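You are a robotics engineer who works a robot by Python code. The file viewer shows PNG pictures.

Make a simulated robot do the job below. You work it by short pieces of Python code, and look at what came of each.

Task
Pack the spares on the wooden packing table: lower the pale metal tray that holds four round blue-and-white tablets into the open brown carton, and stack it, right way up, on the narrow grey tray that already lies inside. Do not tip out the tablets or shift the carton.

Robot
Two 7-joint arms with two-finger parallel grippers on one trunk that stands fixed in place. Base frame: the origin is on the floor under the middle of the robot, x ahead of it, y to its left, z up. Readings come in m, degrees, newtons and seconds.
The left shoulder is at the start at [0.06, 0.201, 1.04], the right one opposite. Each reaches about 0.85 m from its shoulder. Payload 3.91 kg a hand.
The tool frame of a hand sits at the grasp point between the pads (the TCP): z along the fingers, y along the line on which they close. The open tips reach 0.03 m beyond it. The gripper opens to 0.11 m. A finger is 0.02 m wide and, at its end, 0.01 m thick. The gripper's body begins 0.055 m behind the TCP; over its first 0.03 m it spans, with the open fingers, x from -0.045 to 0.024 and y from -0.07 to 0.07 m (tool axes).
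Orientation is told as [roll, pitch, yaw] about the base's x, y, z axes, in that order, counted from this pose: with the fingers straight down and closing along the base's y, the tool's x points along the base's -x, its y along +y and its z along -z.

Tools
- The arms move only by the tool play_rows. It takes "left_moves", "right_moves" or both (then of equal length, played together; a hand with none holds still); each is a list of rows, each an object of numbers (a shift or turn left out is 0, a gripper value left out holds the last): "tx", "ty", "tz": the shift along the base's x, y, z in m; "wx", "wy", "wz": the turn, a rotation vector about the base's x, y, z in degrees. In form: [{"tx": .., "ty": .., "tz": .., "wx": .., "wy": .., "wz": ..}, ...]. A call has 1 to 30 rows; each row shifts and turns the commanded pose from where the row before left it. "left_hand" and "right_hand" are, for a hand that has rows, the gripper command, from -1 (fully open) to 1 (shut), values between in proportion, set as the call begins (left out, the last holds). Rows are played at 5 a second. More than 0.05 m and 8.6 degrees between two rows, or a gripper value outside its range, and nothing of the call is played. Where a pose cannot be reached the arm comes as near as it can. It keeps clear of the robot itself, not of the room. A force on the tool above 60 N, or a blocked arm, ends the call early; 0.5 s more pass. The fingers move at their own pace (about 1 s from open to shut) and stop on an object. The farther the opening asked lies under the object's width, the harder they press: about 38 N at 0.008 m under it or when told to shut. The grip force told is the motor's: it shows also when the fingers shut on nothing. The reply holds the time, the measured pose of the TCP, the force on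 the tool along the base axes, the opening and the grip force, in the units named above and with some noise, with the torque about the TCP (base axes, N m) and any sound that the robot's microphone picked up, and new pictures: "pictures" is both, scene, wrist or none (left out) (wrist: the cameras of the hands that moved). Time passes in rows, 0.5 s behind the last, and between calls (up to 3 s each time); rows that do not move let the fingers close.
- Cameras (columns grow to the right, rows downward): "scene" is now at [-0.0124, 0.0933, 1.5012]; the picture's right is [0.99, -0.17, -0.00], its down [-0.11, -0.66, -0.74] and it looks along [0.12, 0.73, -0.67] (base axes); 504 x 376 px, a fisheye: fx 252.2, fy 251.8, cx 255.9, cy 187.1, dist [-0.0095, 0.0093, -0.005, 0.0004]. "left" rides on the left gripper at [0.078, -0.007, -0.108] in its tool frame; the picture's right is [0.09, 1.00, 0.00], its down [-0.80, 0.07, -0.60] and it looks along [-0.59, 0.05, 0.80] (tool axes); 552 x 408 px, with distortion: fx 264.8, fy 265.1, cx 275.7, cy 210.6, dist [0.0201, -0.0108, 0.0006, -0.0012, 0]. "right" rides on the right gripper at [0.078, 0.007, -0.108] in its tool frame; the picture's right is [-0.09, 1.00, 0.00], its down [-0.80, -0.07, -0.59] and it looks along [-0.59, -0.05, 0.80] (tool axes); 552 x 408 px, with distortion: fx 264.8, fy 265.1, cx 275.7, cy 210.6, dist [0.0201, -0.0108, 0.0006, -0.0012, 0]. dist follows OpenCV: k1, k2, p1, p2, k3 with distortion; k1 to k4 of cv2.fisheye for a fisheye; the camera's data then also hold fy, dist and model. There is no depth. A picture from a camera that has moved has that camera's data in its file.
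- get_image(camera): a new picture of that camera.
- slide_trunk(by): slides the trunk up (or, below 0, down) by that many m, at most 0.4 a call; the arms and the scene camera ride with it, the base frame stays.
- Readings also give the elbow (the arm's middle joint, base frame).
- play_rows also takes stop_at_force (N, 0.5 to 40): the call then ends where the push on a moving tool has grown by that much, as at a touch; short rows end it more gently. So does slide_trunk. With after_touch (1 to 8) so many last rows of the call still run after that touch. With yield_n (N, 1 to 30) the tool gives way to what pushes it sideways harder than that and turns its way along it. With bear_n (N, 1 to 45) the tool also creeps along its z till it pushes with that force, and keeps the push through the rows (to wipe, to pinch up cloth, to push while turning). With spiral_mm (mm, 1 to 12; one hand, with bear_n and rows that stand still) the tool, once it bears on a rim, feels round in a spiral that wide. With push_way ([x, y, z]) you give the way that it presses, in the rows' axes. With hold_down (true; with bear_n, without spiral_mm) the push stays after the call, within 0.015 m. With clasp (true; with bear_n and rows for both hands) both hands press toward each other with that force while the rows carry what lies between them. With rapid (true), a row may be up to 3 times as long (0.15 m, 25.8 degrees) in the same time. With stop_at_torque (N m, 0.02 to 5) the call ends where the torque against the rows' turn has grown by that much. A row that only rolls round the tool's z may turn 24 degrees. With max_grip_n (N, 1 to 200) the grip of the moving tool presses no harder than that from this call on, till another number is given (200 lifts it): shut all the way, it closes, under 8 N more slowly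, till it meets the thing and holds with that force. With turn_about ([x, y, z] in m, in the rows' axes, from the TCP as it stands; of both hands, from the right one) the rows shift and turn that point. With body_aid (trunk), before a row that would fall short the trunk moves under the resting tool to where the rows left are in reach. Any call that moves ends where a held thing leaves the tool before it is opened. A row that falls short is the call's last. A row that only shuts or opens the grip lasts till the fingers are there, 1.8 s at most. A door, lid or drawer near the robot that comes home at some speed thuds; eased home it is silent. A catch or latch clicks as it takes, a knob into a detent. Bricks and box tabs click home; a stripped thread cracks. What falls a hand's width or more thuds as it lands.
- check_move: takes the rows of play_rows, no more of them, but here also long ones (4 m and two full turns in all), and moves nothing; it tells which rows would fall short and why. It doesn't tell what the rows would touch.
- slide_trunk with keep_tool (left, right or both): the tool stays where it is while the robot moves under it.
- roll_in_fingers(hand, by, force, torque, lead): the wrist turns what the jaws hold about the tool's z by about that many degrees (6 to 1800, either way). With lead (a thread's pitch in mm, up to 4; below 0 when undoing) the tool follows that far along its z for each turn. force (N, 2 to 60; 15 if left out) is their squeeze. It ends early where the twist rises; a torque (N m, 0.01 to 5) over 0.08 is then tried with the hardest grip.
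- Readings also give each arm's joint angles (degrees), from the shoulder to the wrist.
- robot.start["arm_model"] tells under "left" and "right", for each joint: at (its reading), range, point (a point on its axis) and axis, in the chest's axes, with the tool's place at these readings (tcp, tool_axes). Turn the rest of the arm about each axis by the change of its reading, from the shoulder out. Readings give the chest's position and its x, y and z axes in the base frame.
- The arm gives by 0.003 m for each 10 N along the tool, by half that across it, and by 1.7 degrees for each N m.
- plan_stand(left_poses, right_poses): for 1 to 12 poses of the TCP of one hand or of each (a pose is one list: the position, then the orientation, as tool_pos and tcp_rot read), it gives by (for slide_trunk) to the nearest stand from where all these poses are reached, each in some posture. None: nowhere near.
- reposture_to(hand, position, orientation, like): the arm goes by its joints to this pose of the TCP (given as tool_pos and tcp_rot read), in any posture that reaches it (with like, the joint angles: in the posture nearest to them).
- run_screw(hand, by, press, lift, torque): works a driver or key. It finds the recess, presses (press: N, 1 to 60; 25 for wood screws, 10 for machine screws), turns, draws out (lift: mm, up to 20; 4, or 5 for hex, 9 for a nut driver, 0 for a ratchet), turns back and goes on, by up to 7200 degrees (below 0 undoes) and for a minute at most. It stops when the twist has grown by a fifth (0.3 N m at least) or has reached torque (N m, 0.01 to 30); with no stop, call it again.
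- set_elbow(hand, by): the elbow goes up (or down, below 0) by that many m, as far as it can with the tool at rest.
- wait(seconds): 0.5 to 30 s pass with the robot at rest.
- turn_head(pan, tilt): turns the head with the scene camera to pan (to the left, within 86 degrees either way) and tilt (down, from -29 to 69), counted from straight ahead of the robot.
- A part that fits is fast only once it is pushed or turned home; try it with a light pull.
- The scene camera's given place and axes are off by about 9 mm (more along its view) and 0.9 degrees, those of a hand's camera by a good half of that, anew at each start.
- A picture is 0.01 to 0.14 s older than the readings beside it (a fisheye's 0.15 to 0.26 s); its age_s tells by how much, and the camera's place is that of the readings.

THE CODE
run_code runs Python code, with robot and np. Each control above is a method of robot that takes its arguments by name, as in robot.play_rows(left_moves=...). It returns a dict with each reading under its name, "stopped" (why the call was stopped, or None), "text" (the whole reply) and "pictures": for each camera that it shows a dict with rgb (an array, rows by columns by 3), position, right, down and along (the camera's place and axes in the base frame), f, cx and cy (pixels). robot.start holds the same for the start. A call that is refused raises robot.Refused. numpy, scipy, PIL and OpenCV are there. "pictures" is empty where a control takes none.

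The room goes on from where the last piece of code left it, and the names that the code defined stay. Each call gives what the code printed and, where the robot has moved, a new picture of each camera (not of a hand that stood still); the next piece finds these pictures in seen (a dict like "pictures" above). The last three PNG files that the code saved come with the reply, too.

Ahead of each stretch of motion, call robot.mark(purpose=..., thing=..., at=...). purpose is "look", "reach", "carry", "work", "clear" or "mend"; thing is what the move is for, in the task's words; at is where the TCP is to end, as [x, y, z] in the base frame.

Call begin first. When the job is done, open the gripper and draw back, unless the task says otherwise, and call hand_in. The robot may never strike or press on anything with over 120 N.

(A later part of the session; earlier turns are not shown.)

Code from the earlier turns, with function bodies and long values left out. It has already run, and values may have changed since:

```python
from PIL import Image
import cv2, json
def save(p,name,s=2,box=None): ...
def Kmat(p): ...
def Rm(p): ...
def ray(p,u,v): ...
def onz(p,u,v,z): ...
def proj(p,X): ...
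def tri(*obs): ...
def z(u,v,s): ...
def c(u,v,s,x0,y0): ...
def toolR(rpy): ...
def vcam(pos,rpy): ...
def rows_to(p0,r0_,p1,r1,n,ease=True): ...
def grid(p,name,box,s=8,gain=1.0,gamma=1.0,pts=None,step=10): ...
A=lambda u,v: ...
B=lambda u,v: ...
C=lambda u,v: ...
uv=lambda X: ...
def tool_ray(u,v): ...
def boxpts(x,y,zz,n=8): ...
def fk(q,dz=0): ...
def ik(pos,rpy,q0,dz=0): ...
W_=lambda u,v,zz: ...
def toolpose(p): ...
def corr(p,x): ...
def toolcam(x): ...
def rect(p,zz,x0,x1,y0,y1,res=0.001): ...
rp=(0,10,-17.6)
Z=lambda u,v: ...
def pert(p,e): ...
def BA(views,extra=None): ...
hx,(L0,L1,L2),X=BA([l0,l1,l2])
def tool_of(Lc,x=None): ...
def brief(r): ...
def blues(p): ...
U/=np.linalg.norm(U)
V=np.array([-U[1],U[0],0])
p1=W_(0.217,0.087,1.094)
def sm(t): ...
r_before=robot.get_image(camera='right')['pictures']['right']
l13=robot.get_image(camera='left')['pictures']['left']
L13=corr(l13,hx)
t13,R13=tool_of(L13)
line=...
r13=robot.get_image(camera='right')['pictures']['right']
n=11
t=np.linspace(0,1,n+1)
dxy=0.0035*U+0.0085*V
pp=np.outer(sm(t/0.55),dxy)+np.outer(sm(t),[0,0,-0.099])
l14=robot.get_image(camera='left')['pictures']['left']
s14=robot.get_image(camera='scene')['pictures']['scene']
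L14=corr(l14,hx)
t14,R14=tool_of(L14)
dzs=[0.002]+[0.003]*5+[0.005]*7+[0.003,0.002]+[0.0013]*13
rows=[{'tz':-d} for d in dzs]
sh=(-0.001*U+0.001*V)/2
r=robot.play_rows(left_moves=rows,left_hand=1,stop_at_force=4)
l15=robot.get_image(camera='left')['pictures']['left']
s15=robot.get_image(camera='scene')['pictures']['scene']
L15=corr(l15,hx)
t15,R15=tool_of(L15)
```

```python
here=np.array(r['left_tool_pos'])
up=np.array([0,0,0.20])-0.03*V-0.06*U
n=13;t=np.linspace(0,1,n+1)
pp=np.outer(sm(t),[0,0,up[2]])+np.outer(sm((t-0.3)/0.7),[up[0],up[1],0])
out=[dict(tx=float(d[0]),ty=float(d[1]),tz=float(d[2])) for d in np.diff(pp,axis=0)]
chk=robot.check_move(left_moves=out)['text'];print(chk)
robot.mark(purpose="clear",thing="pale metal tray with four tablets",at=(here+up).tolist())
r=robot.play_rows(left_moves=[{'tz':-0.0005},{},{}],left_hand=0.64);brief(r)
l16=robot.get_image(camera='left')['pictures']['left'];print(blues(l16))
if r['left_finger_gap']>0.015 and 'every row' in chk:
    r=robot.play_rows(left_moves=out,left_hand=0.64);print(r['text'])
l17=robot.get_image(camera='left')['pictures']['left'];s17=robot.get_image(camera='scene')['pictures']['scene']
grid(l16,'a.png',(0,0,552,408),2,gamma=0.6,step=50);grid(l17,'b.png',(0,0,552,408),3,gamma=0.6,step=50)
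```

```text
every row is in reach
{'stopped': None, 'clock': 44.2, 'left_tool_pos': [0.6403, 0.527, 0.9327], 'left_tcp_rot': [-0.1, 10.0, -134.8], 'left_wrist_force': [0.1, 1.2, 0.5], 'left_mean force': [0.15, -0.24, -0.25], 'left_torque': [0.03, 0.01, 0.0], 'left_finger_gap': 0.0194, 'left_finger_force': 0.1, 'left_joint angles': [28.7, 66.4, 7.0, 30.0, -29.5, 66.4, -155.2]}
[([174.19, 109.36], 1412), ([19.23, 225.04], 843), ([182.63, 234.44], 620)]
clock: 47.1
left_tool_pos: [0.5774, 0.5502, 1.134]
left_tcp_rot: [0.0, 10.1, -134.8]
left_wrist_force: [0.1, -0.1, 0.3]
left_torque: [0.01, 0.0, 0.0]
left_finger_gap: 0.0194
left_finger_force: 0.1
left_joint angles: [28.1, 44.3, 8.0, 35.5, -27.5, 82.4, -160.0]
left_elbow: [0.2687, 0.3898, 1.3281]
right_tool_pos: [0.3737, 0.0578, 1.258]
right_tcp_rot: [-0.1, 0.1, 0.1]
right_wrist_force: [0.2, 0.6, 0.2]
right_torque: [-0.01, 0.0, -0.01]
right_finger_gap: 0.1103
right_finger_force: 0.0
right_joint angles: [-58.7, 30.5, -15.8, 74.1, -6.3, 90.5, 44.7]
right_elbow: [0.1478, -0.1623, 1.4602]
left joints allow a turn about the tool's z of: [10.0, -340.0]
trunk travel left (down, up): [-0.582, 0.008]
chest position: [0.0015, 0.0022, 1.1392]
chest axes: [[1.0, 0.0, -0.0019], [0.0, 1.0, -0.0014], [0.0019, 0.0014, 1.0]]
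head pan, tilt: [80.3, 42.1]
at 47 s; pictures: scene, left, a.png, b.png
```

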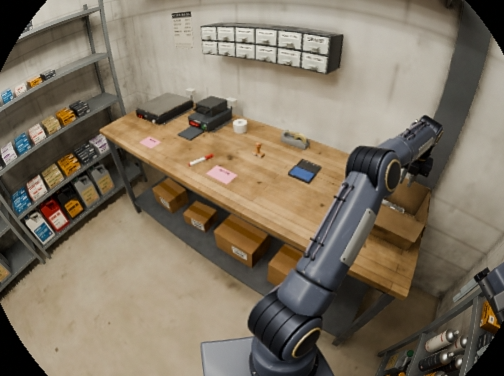

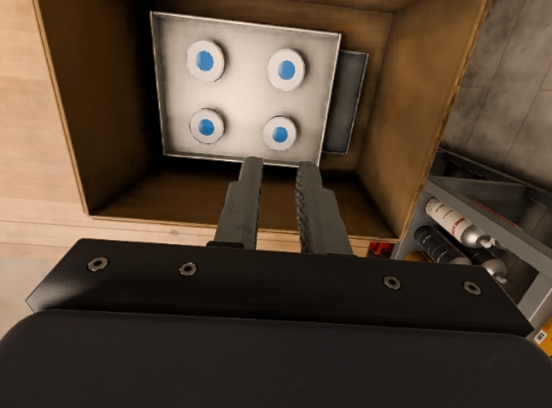

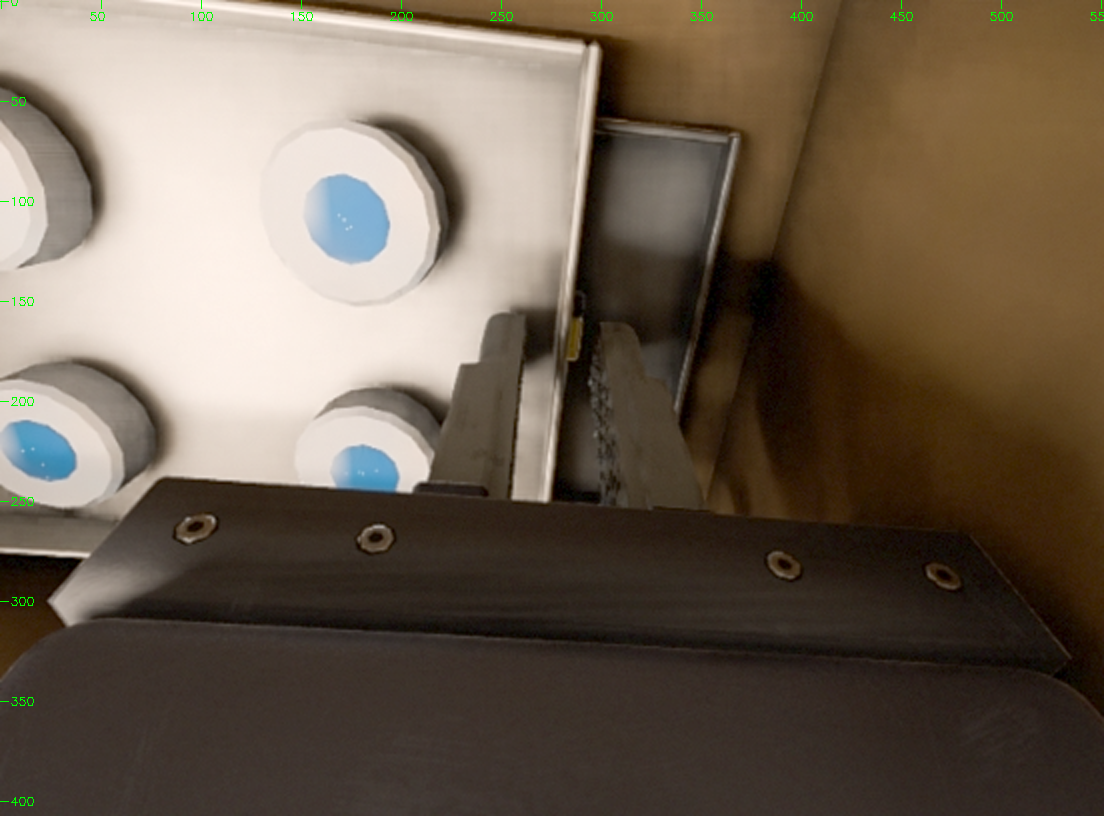

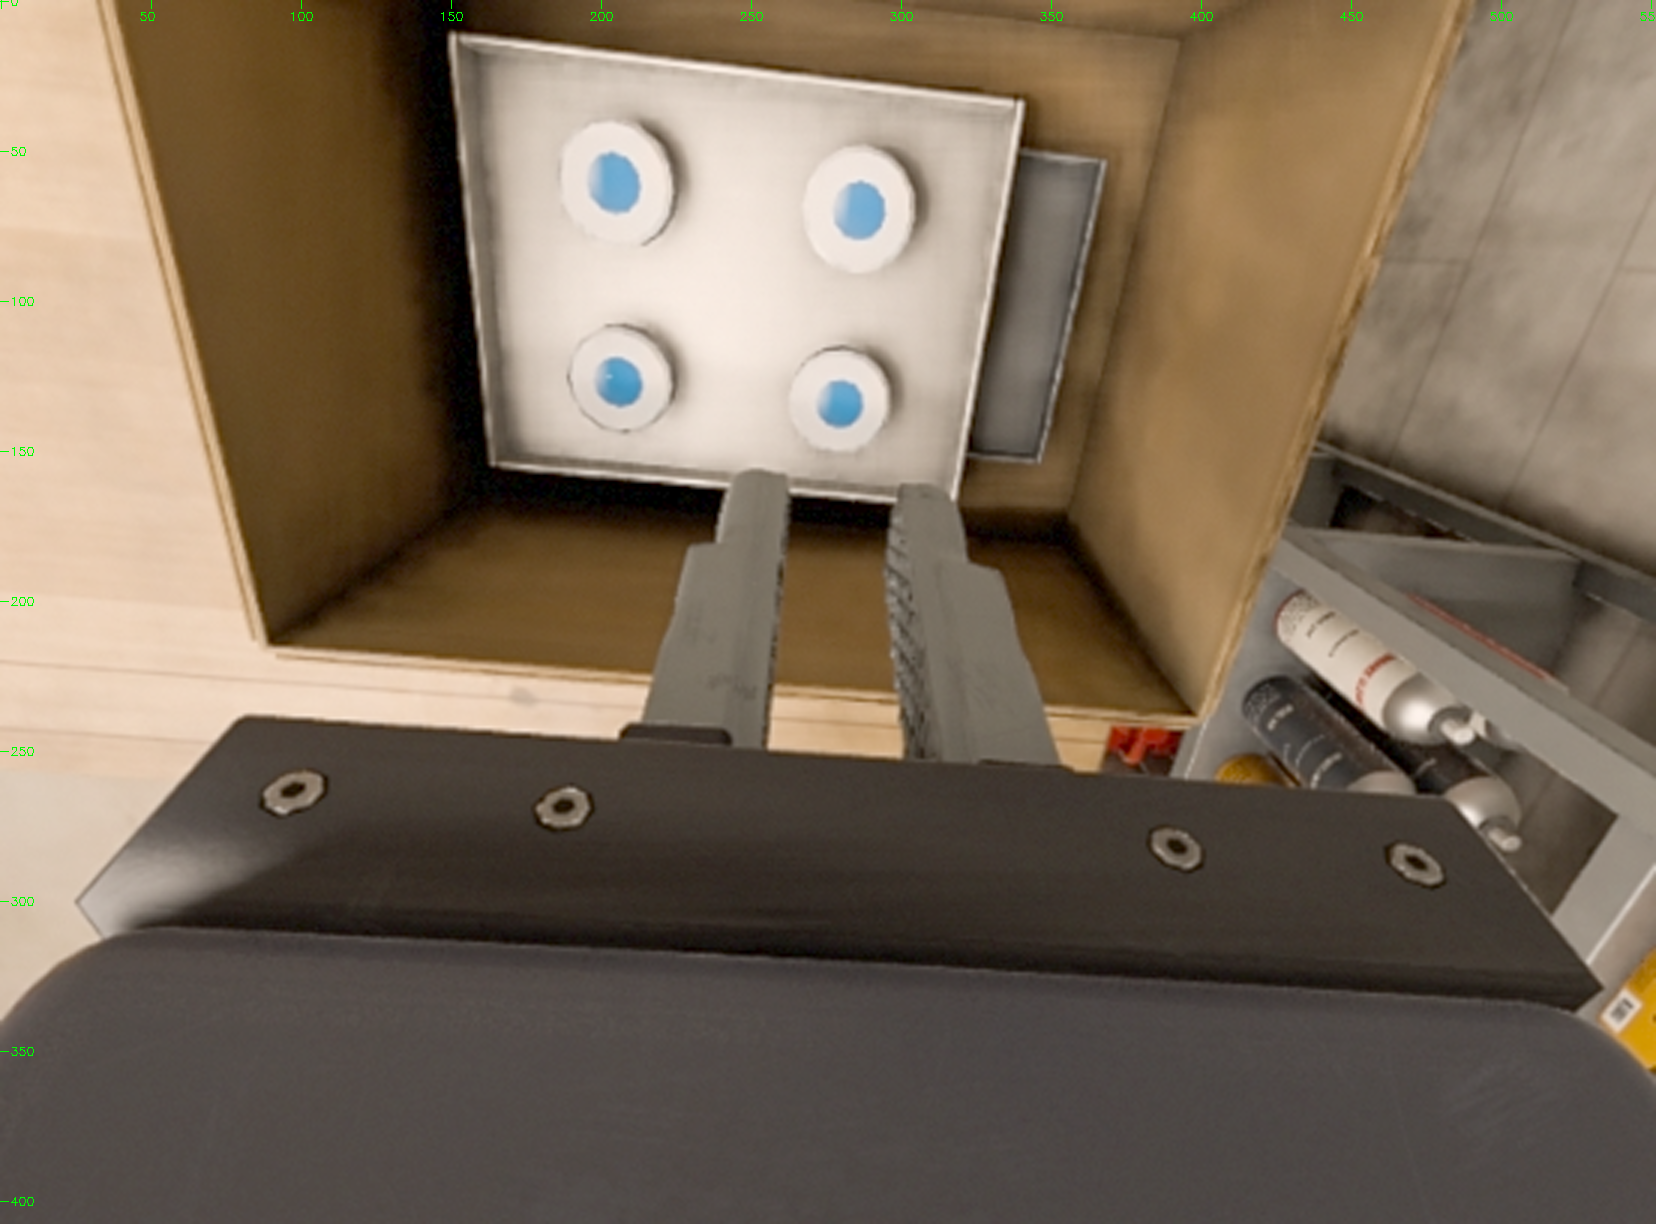

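```python
L17=corr(l17,hx)
for px in [(449,31),(1025,99),(959,502),(490,468)]: print('tray',uv(onz(L17,*Z(*px),0.9165)))
for px in [(1107,159),(1041,463)]: print('grey',uv(onz(L17,*Z(*px),0.897)))
for px in [(268,645),(1195,714)]: print('carton',uv(onz(L17,*Z(*px),1.038)))
back=-0.17*V+np.array([0,0,0.03]);rows=rows_to([0,0,0],rp,back,rp,8)
chk=robot.check_move(left_moves=rows)['text'];print(chk)
if 'every row' in chk:
    robot.mark(purpose="clear",thing="open brown carton",at=(np.array(r['left_tool_pos'])+back).tolist())
    r=robot.play_rows(left_moves=rows,left_hand=-1);brief(r)
ra=robot.get_image(camera='right')['pictures']['right']
Image.fromarray(cv2.resize(np.hstack([r_before['rgb'][130:300,420:],ra['rgb'][130:300,420:]]),None,fx=5,fy=5,interpolation=cv2.INTER_CUBIC)).save('a.png')
```

```text
tray [0.0196 0.1687 0.9165]
tray [0.2179 0.17   0.9165]
tray [0.2201 0.0233 0.9165]
tray [0.0196 0.0187 0.9165]
grey [0.2575 0.1572 0.897 ]
grey [0.2581 0.0391 0.897 ]
carton [-0.0029 -0.0049  1.038 ]
carton [ 0.2809 -0.0031  1.038 ]
every row is in reach
{'stopped': None, 'clock': 49.1, 'left_tool_pos': [0.4561, 0.4305, 1.1632], 'left_tcp_rot': [0.1, 9.9, -134.8], 'left_wrist_force': [0.6, 0.6, 0.7], 'left_torque': [-0.05, 0.03, -0.02], 'left_finger_gap': 0.1097, 'left_finger_force': 0.1, 'left_joint angles': [24.3, 13.4, 9.1, 84.9, -27.7, 69.0, -144.6]}
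at 49 s; pictures: scene, left, a.png
```

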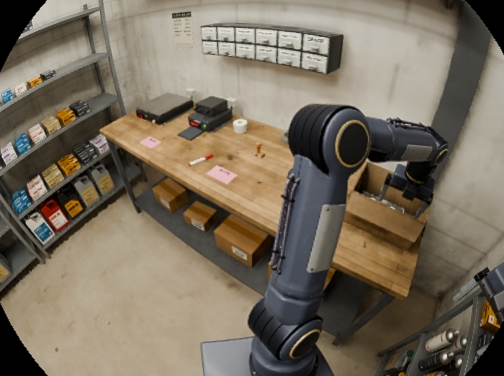

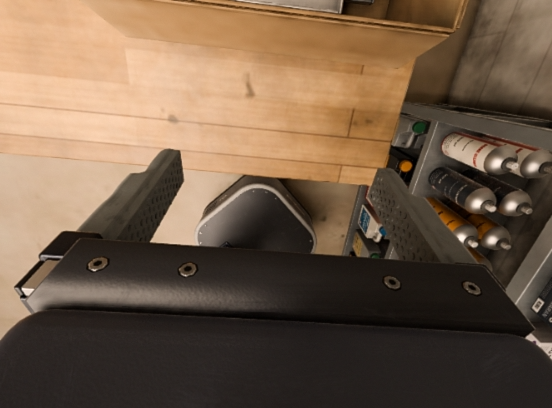

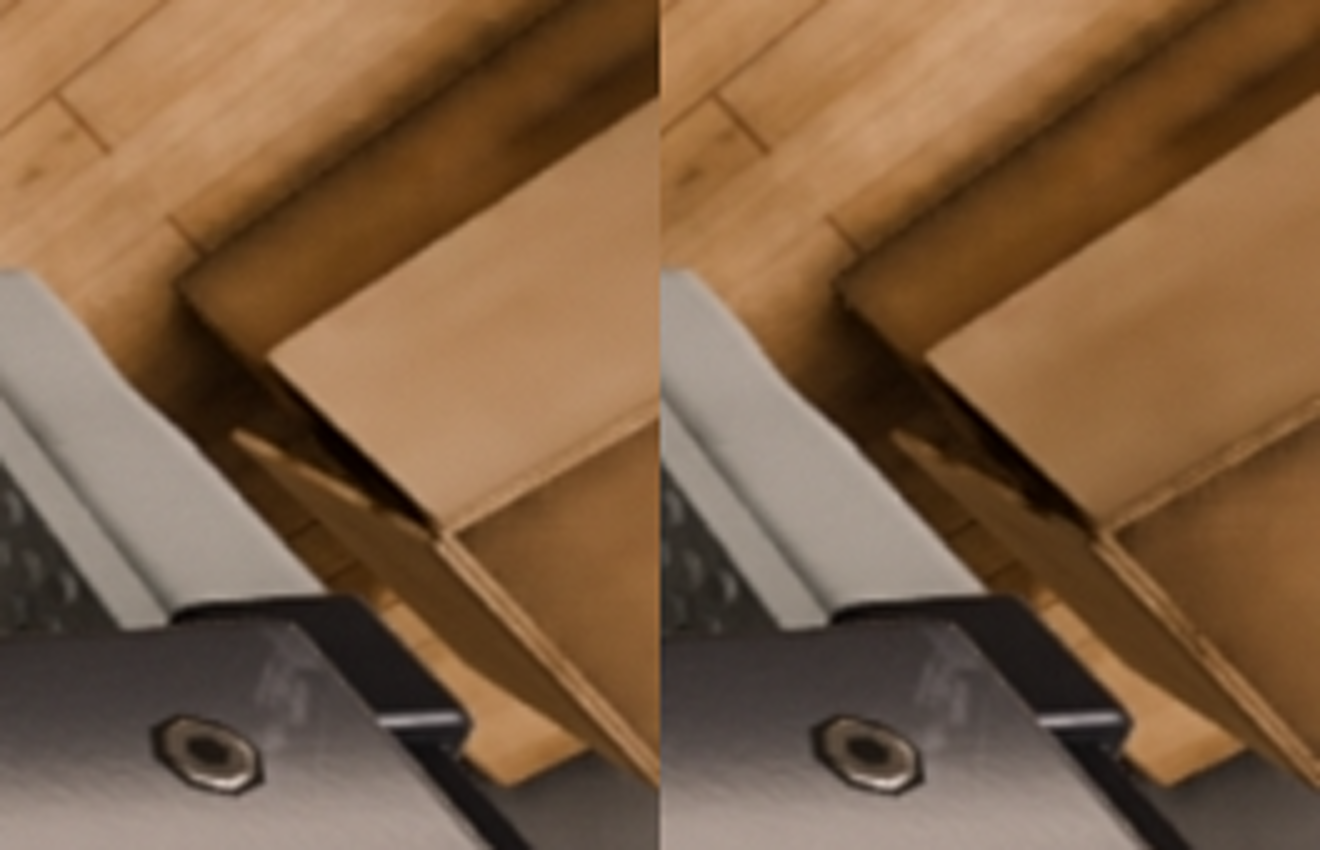

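Request:
hand_in()

```text
Handed in.
```

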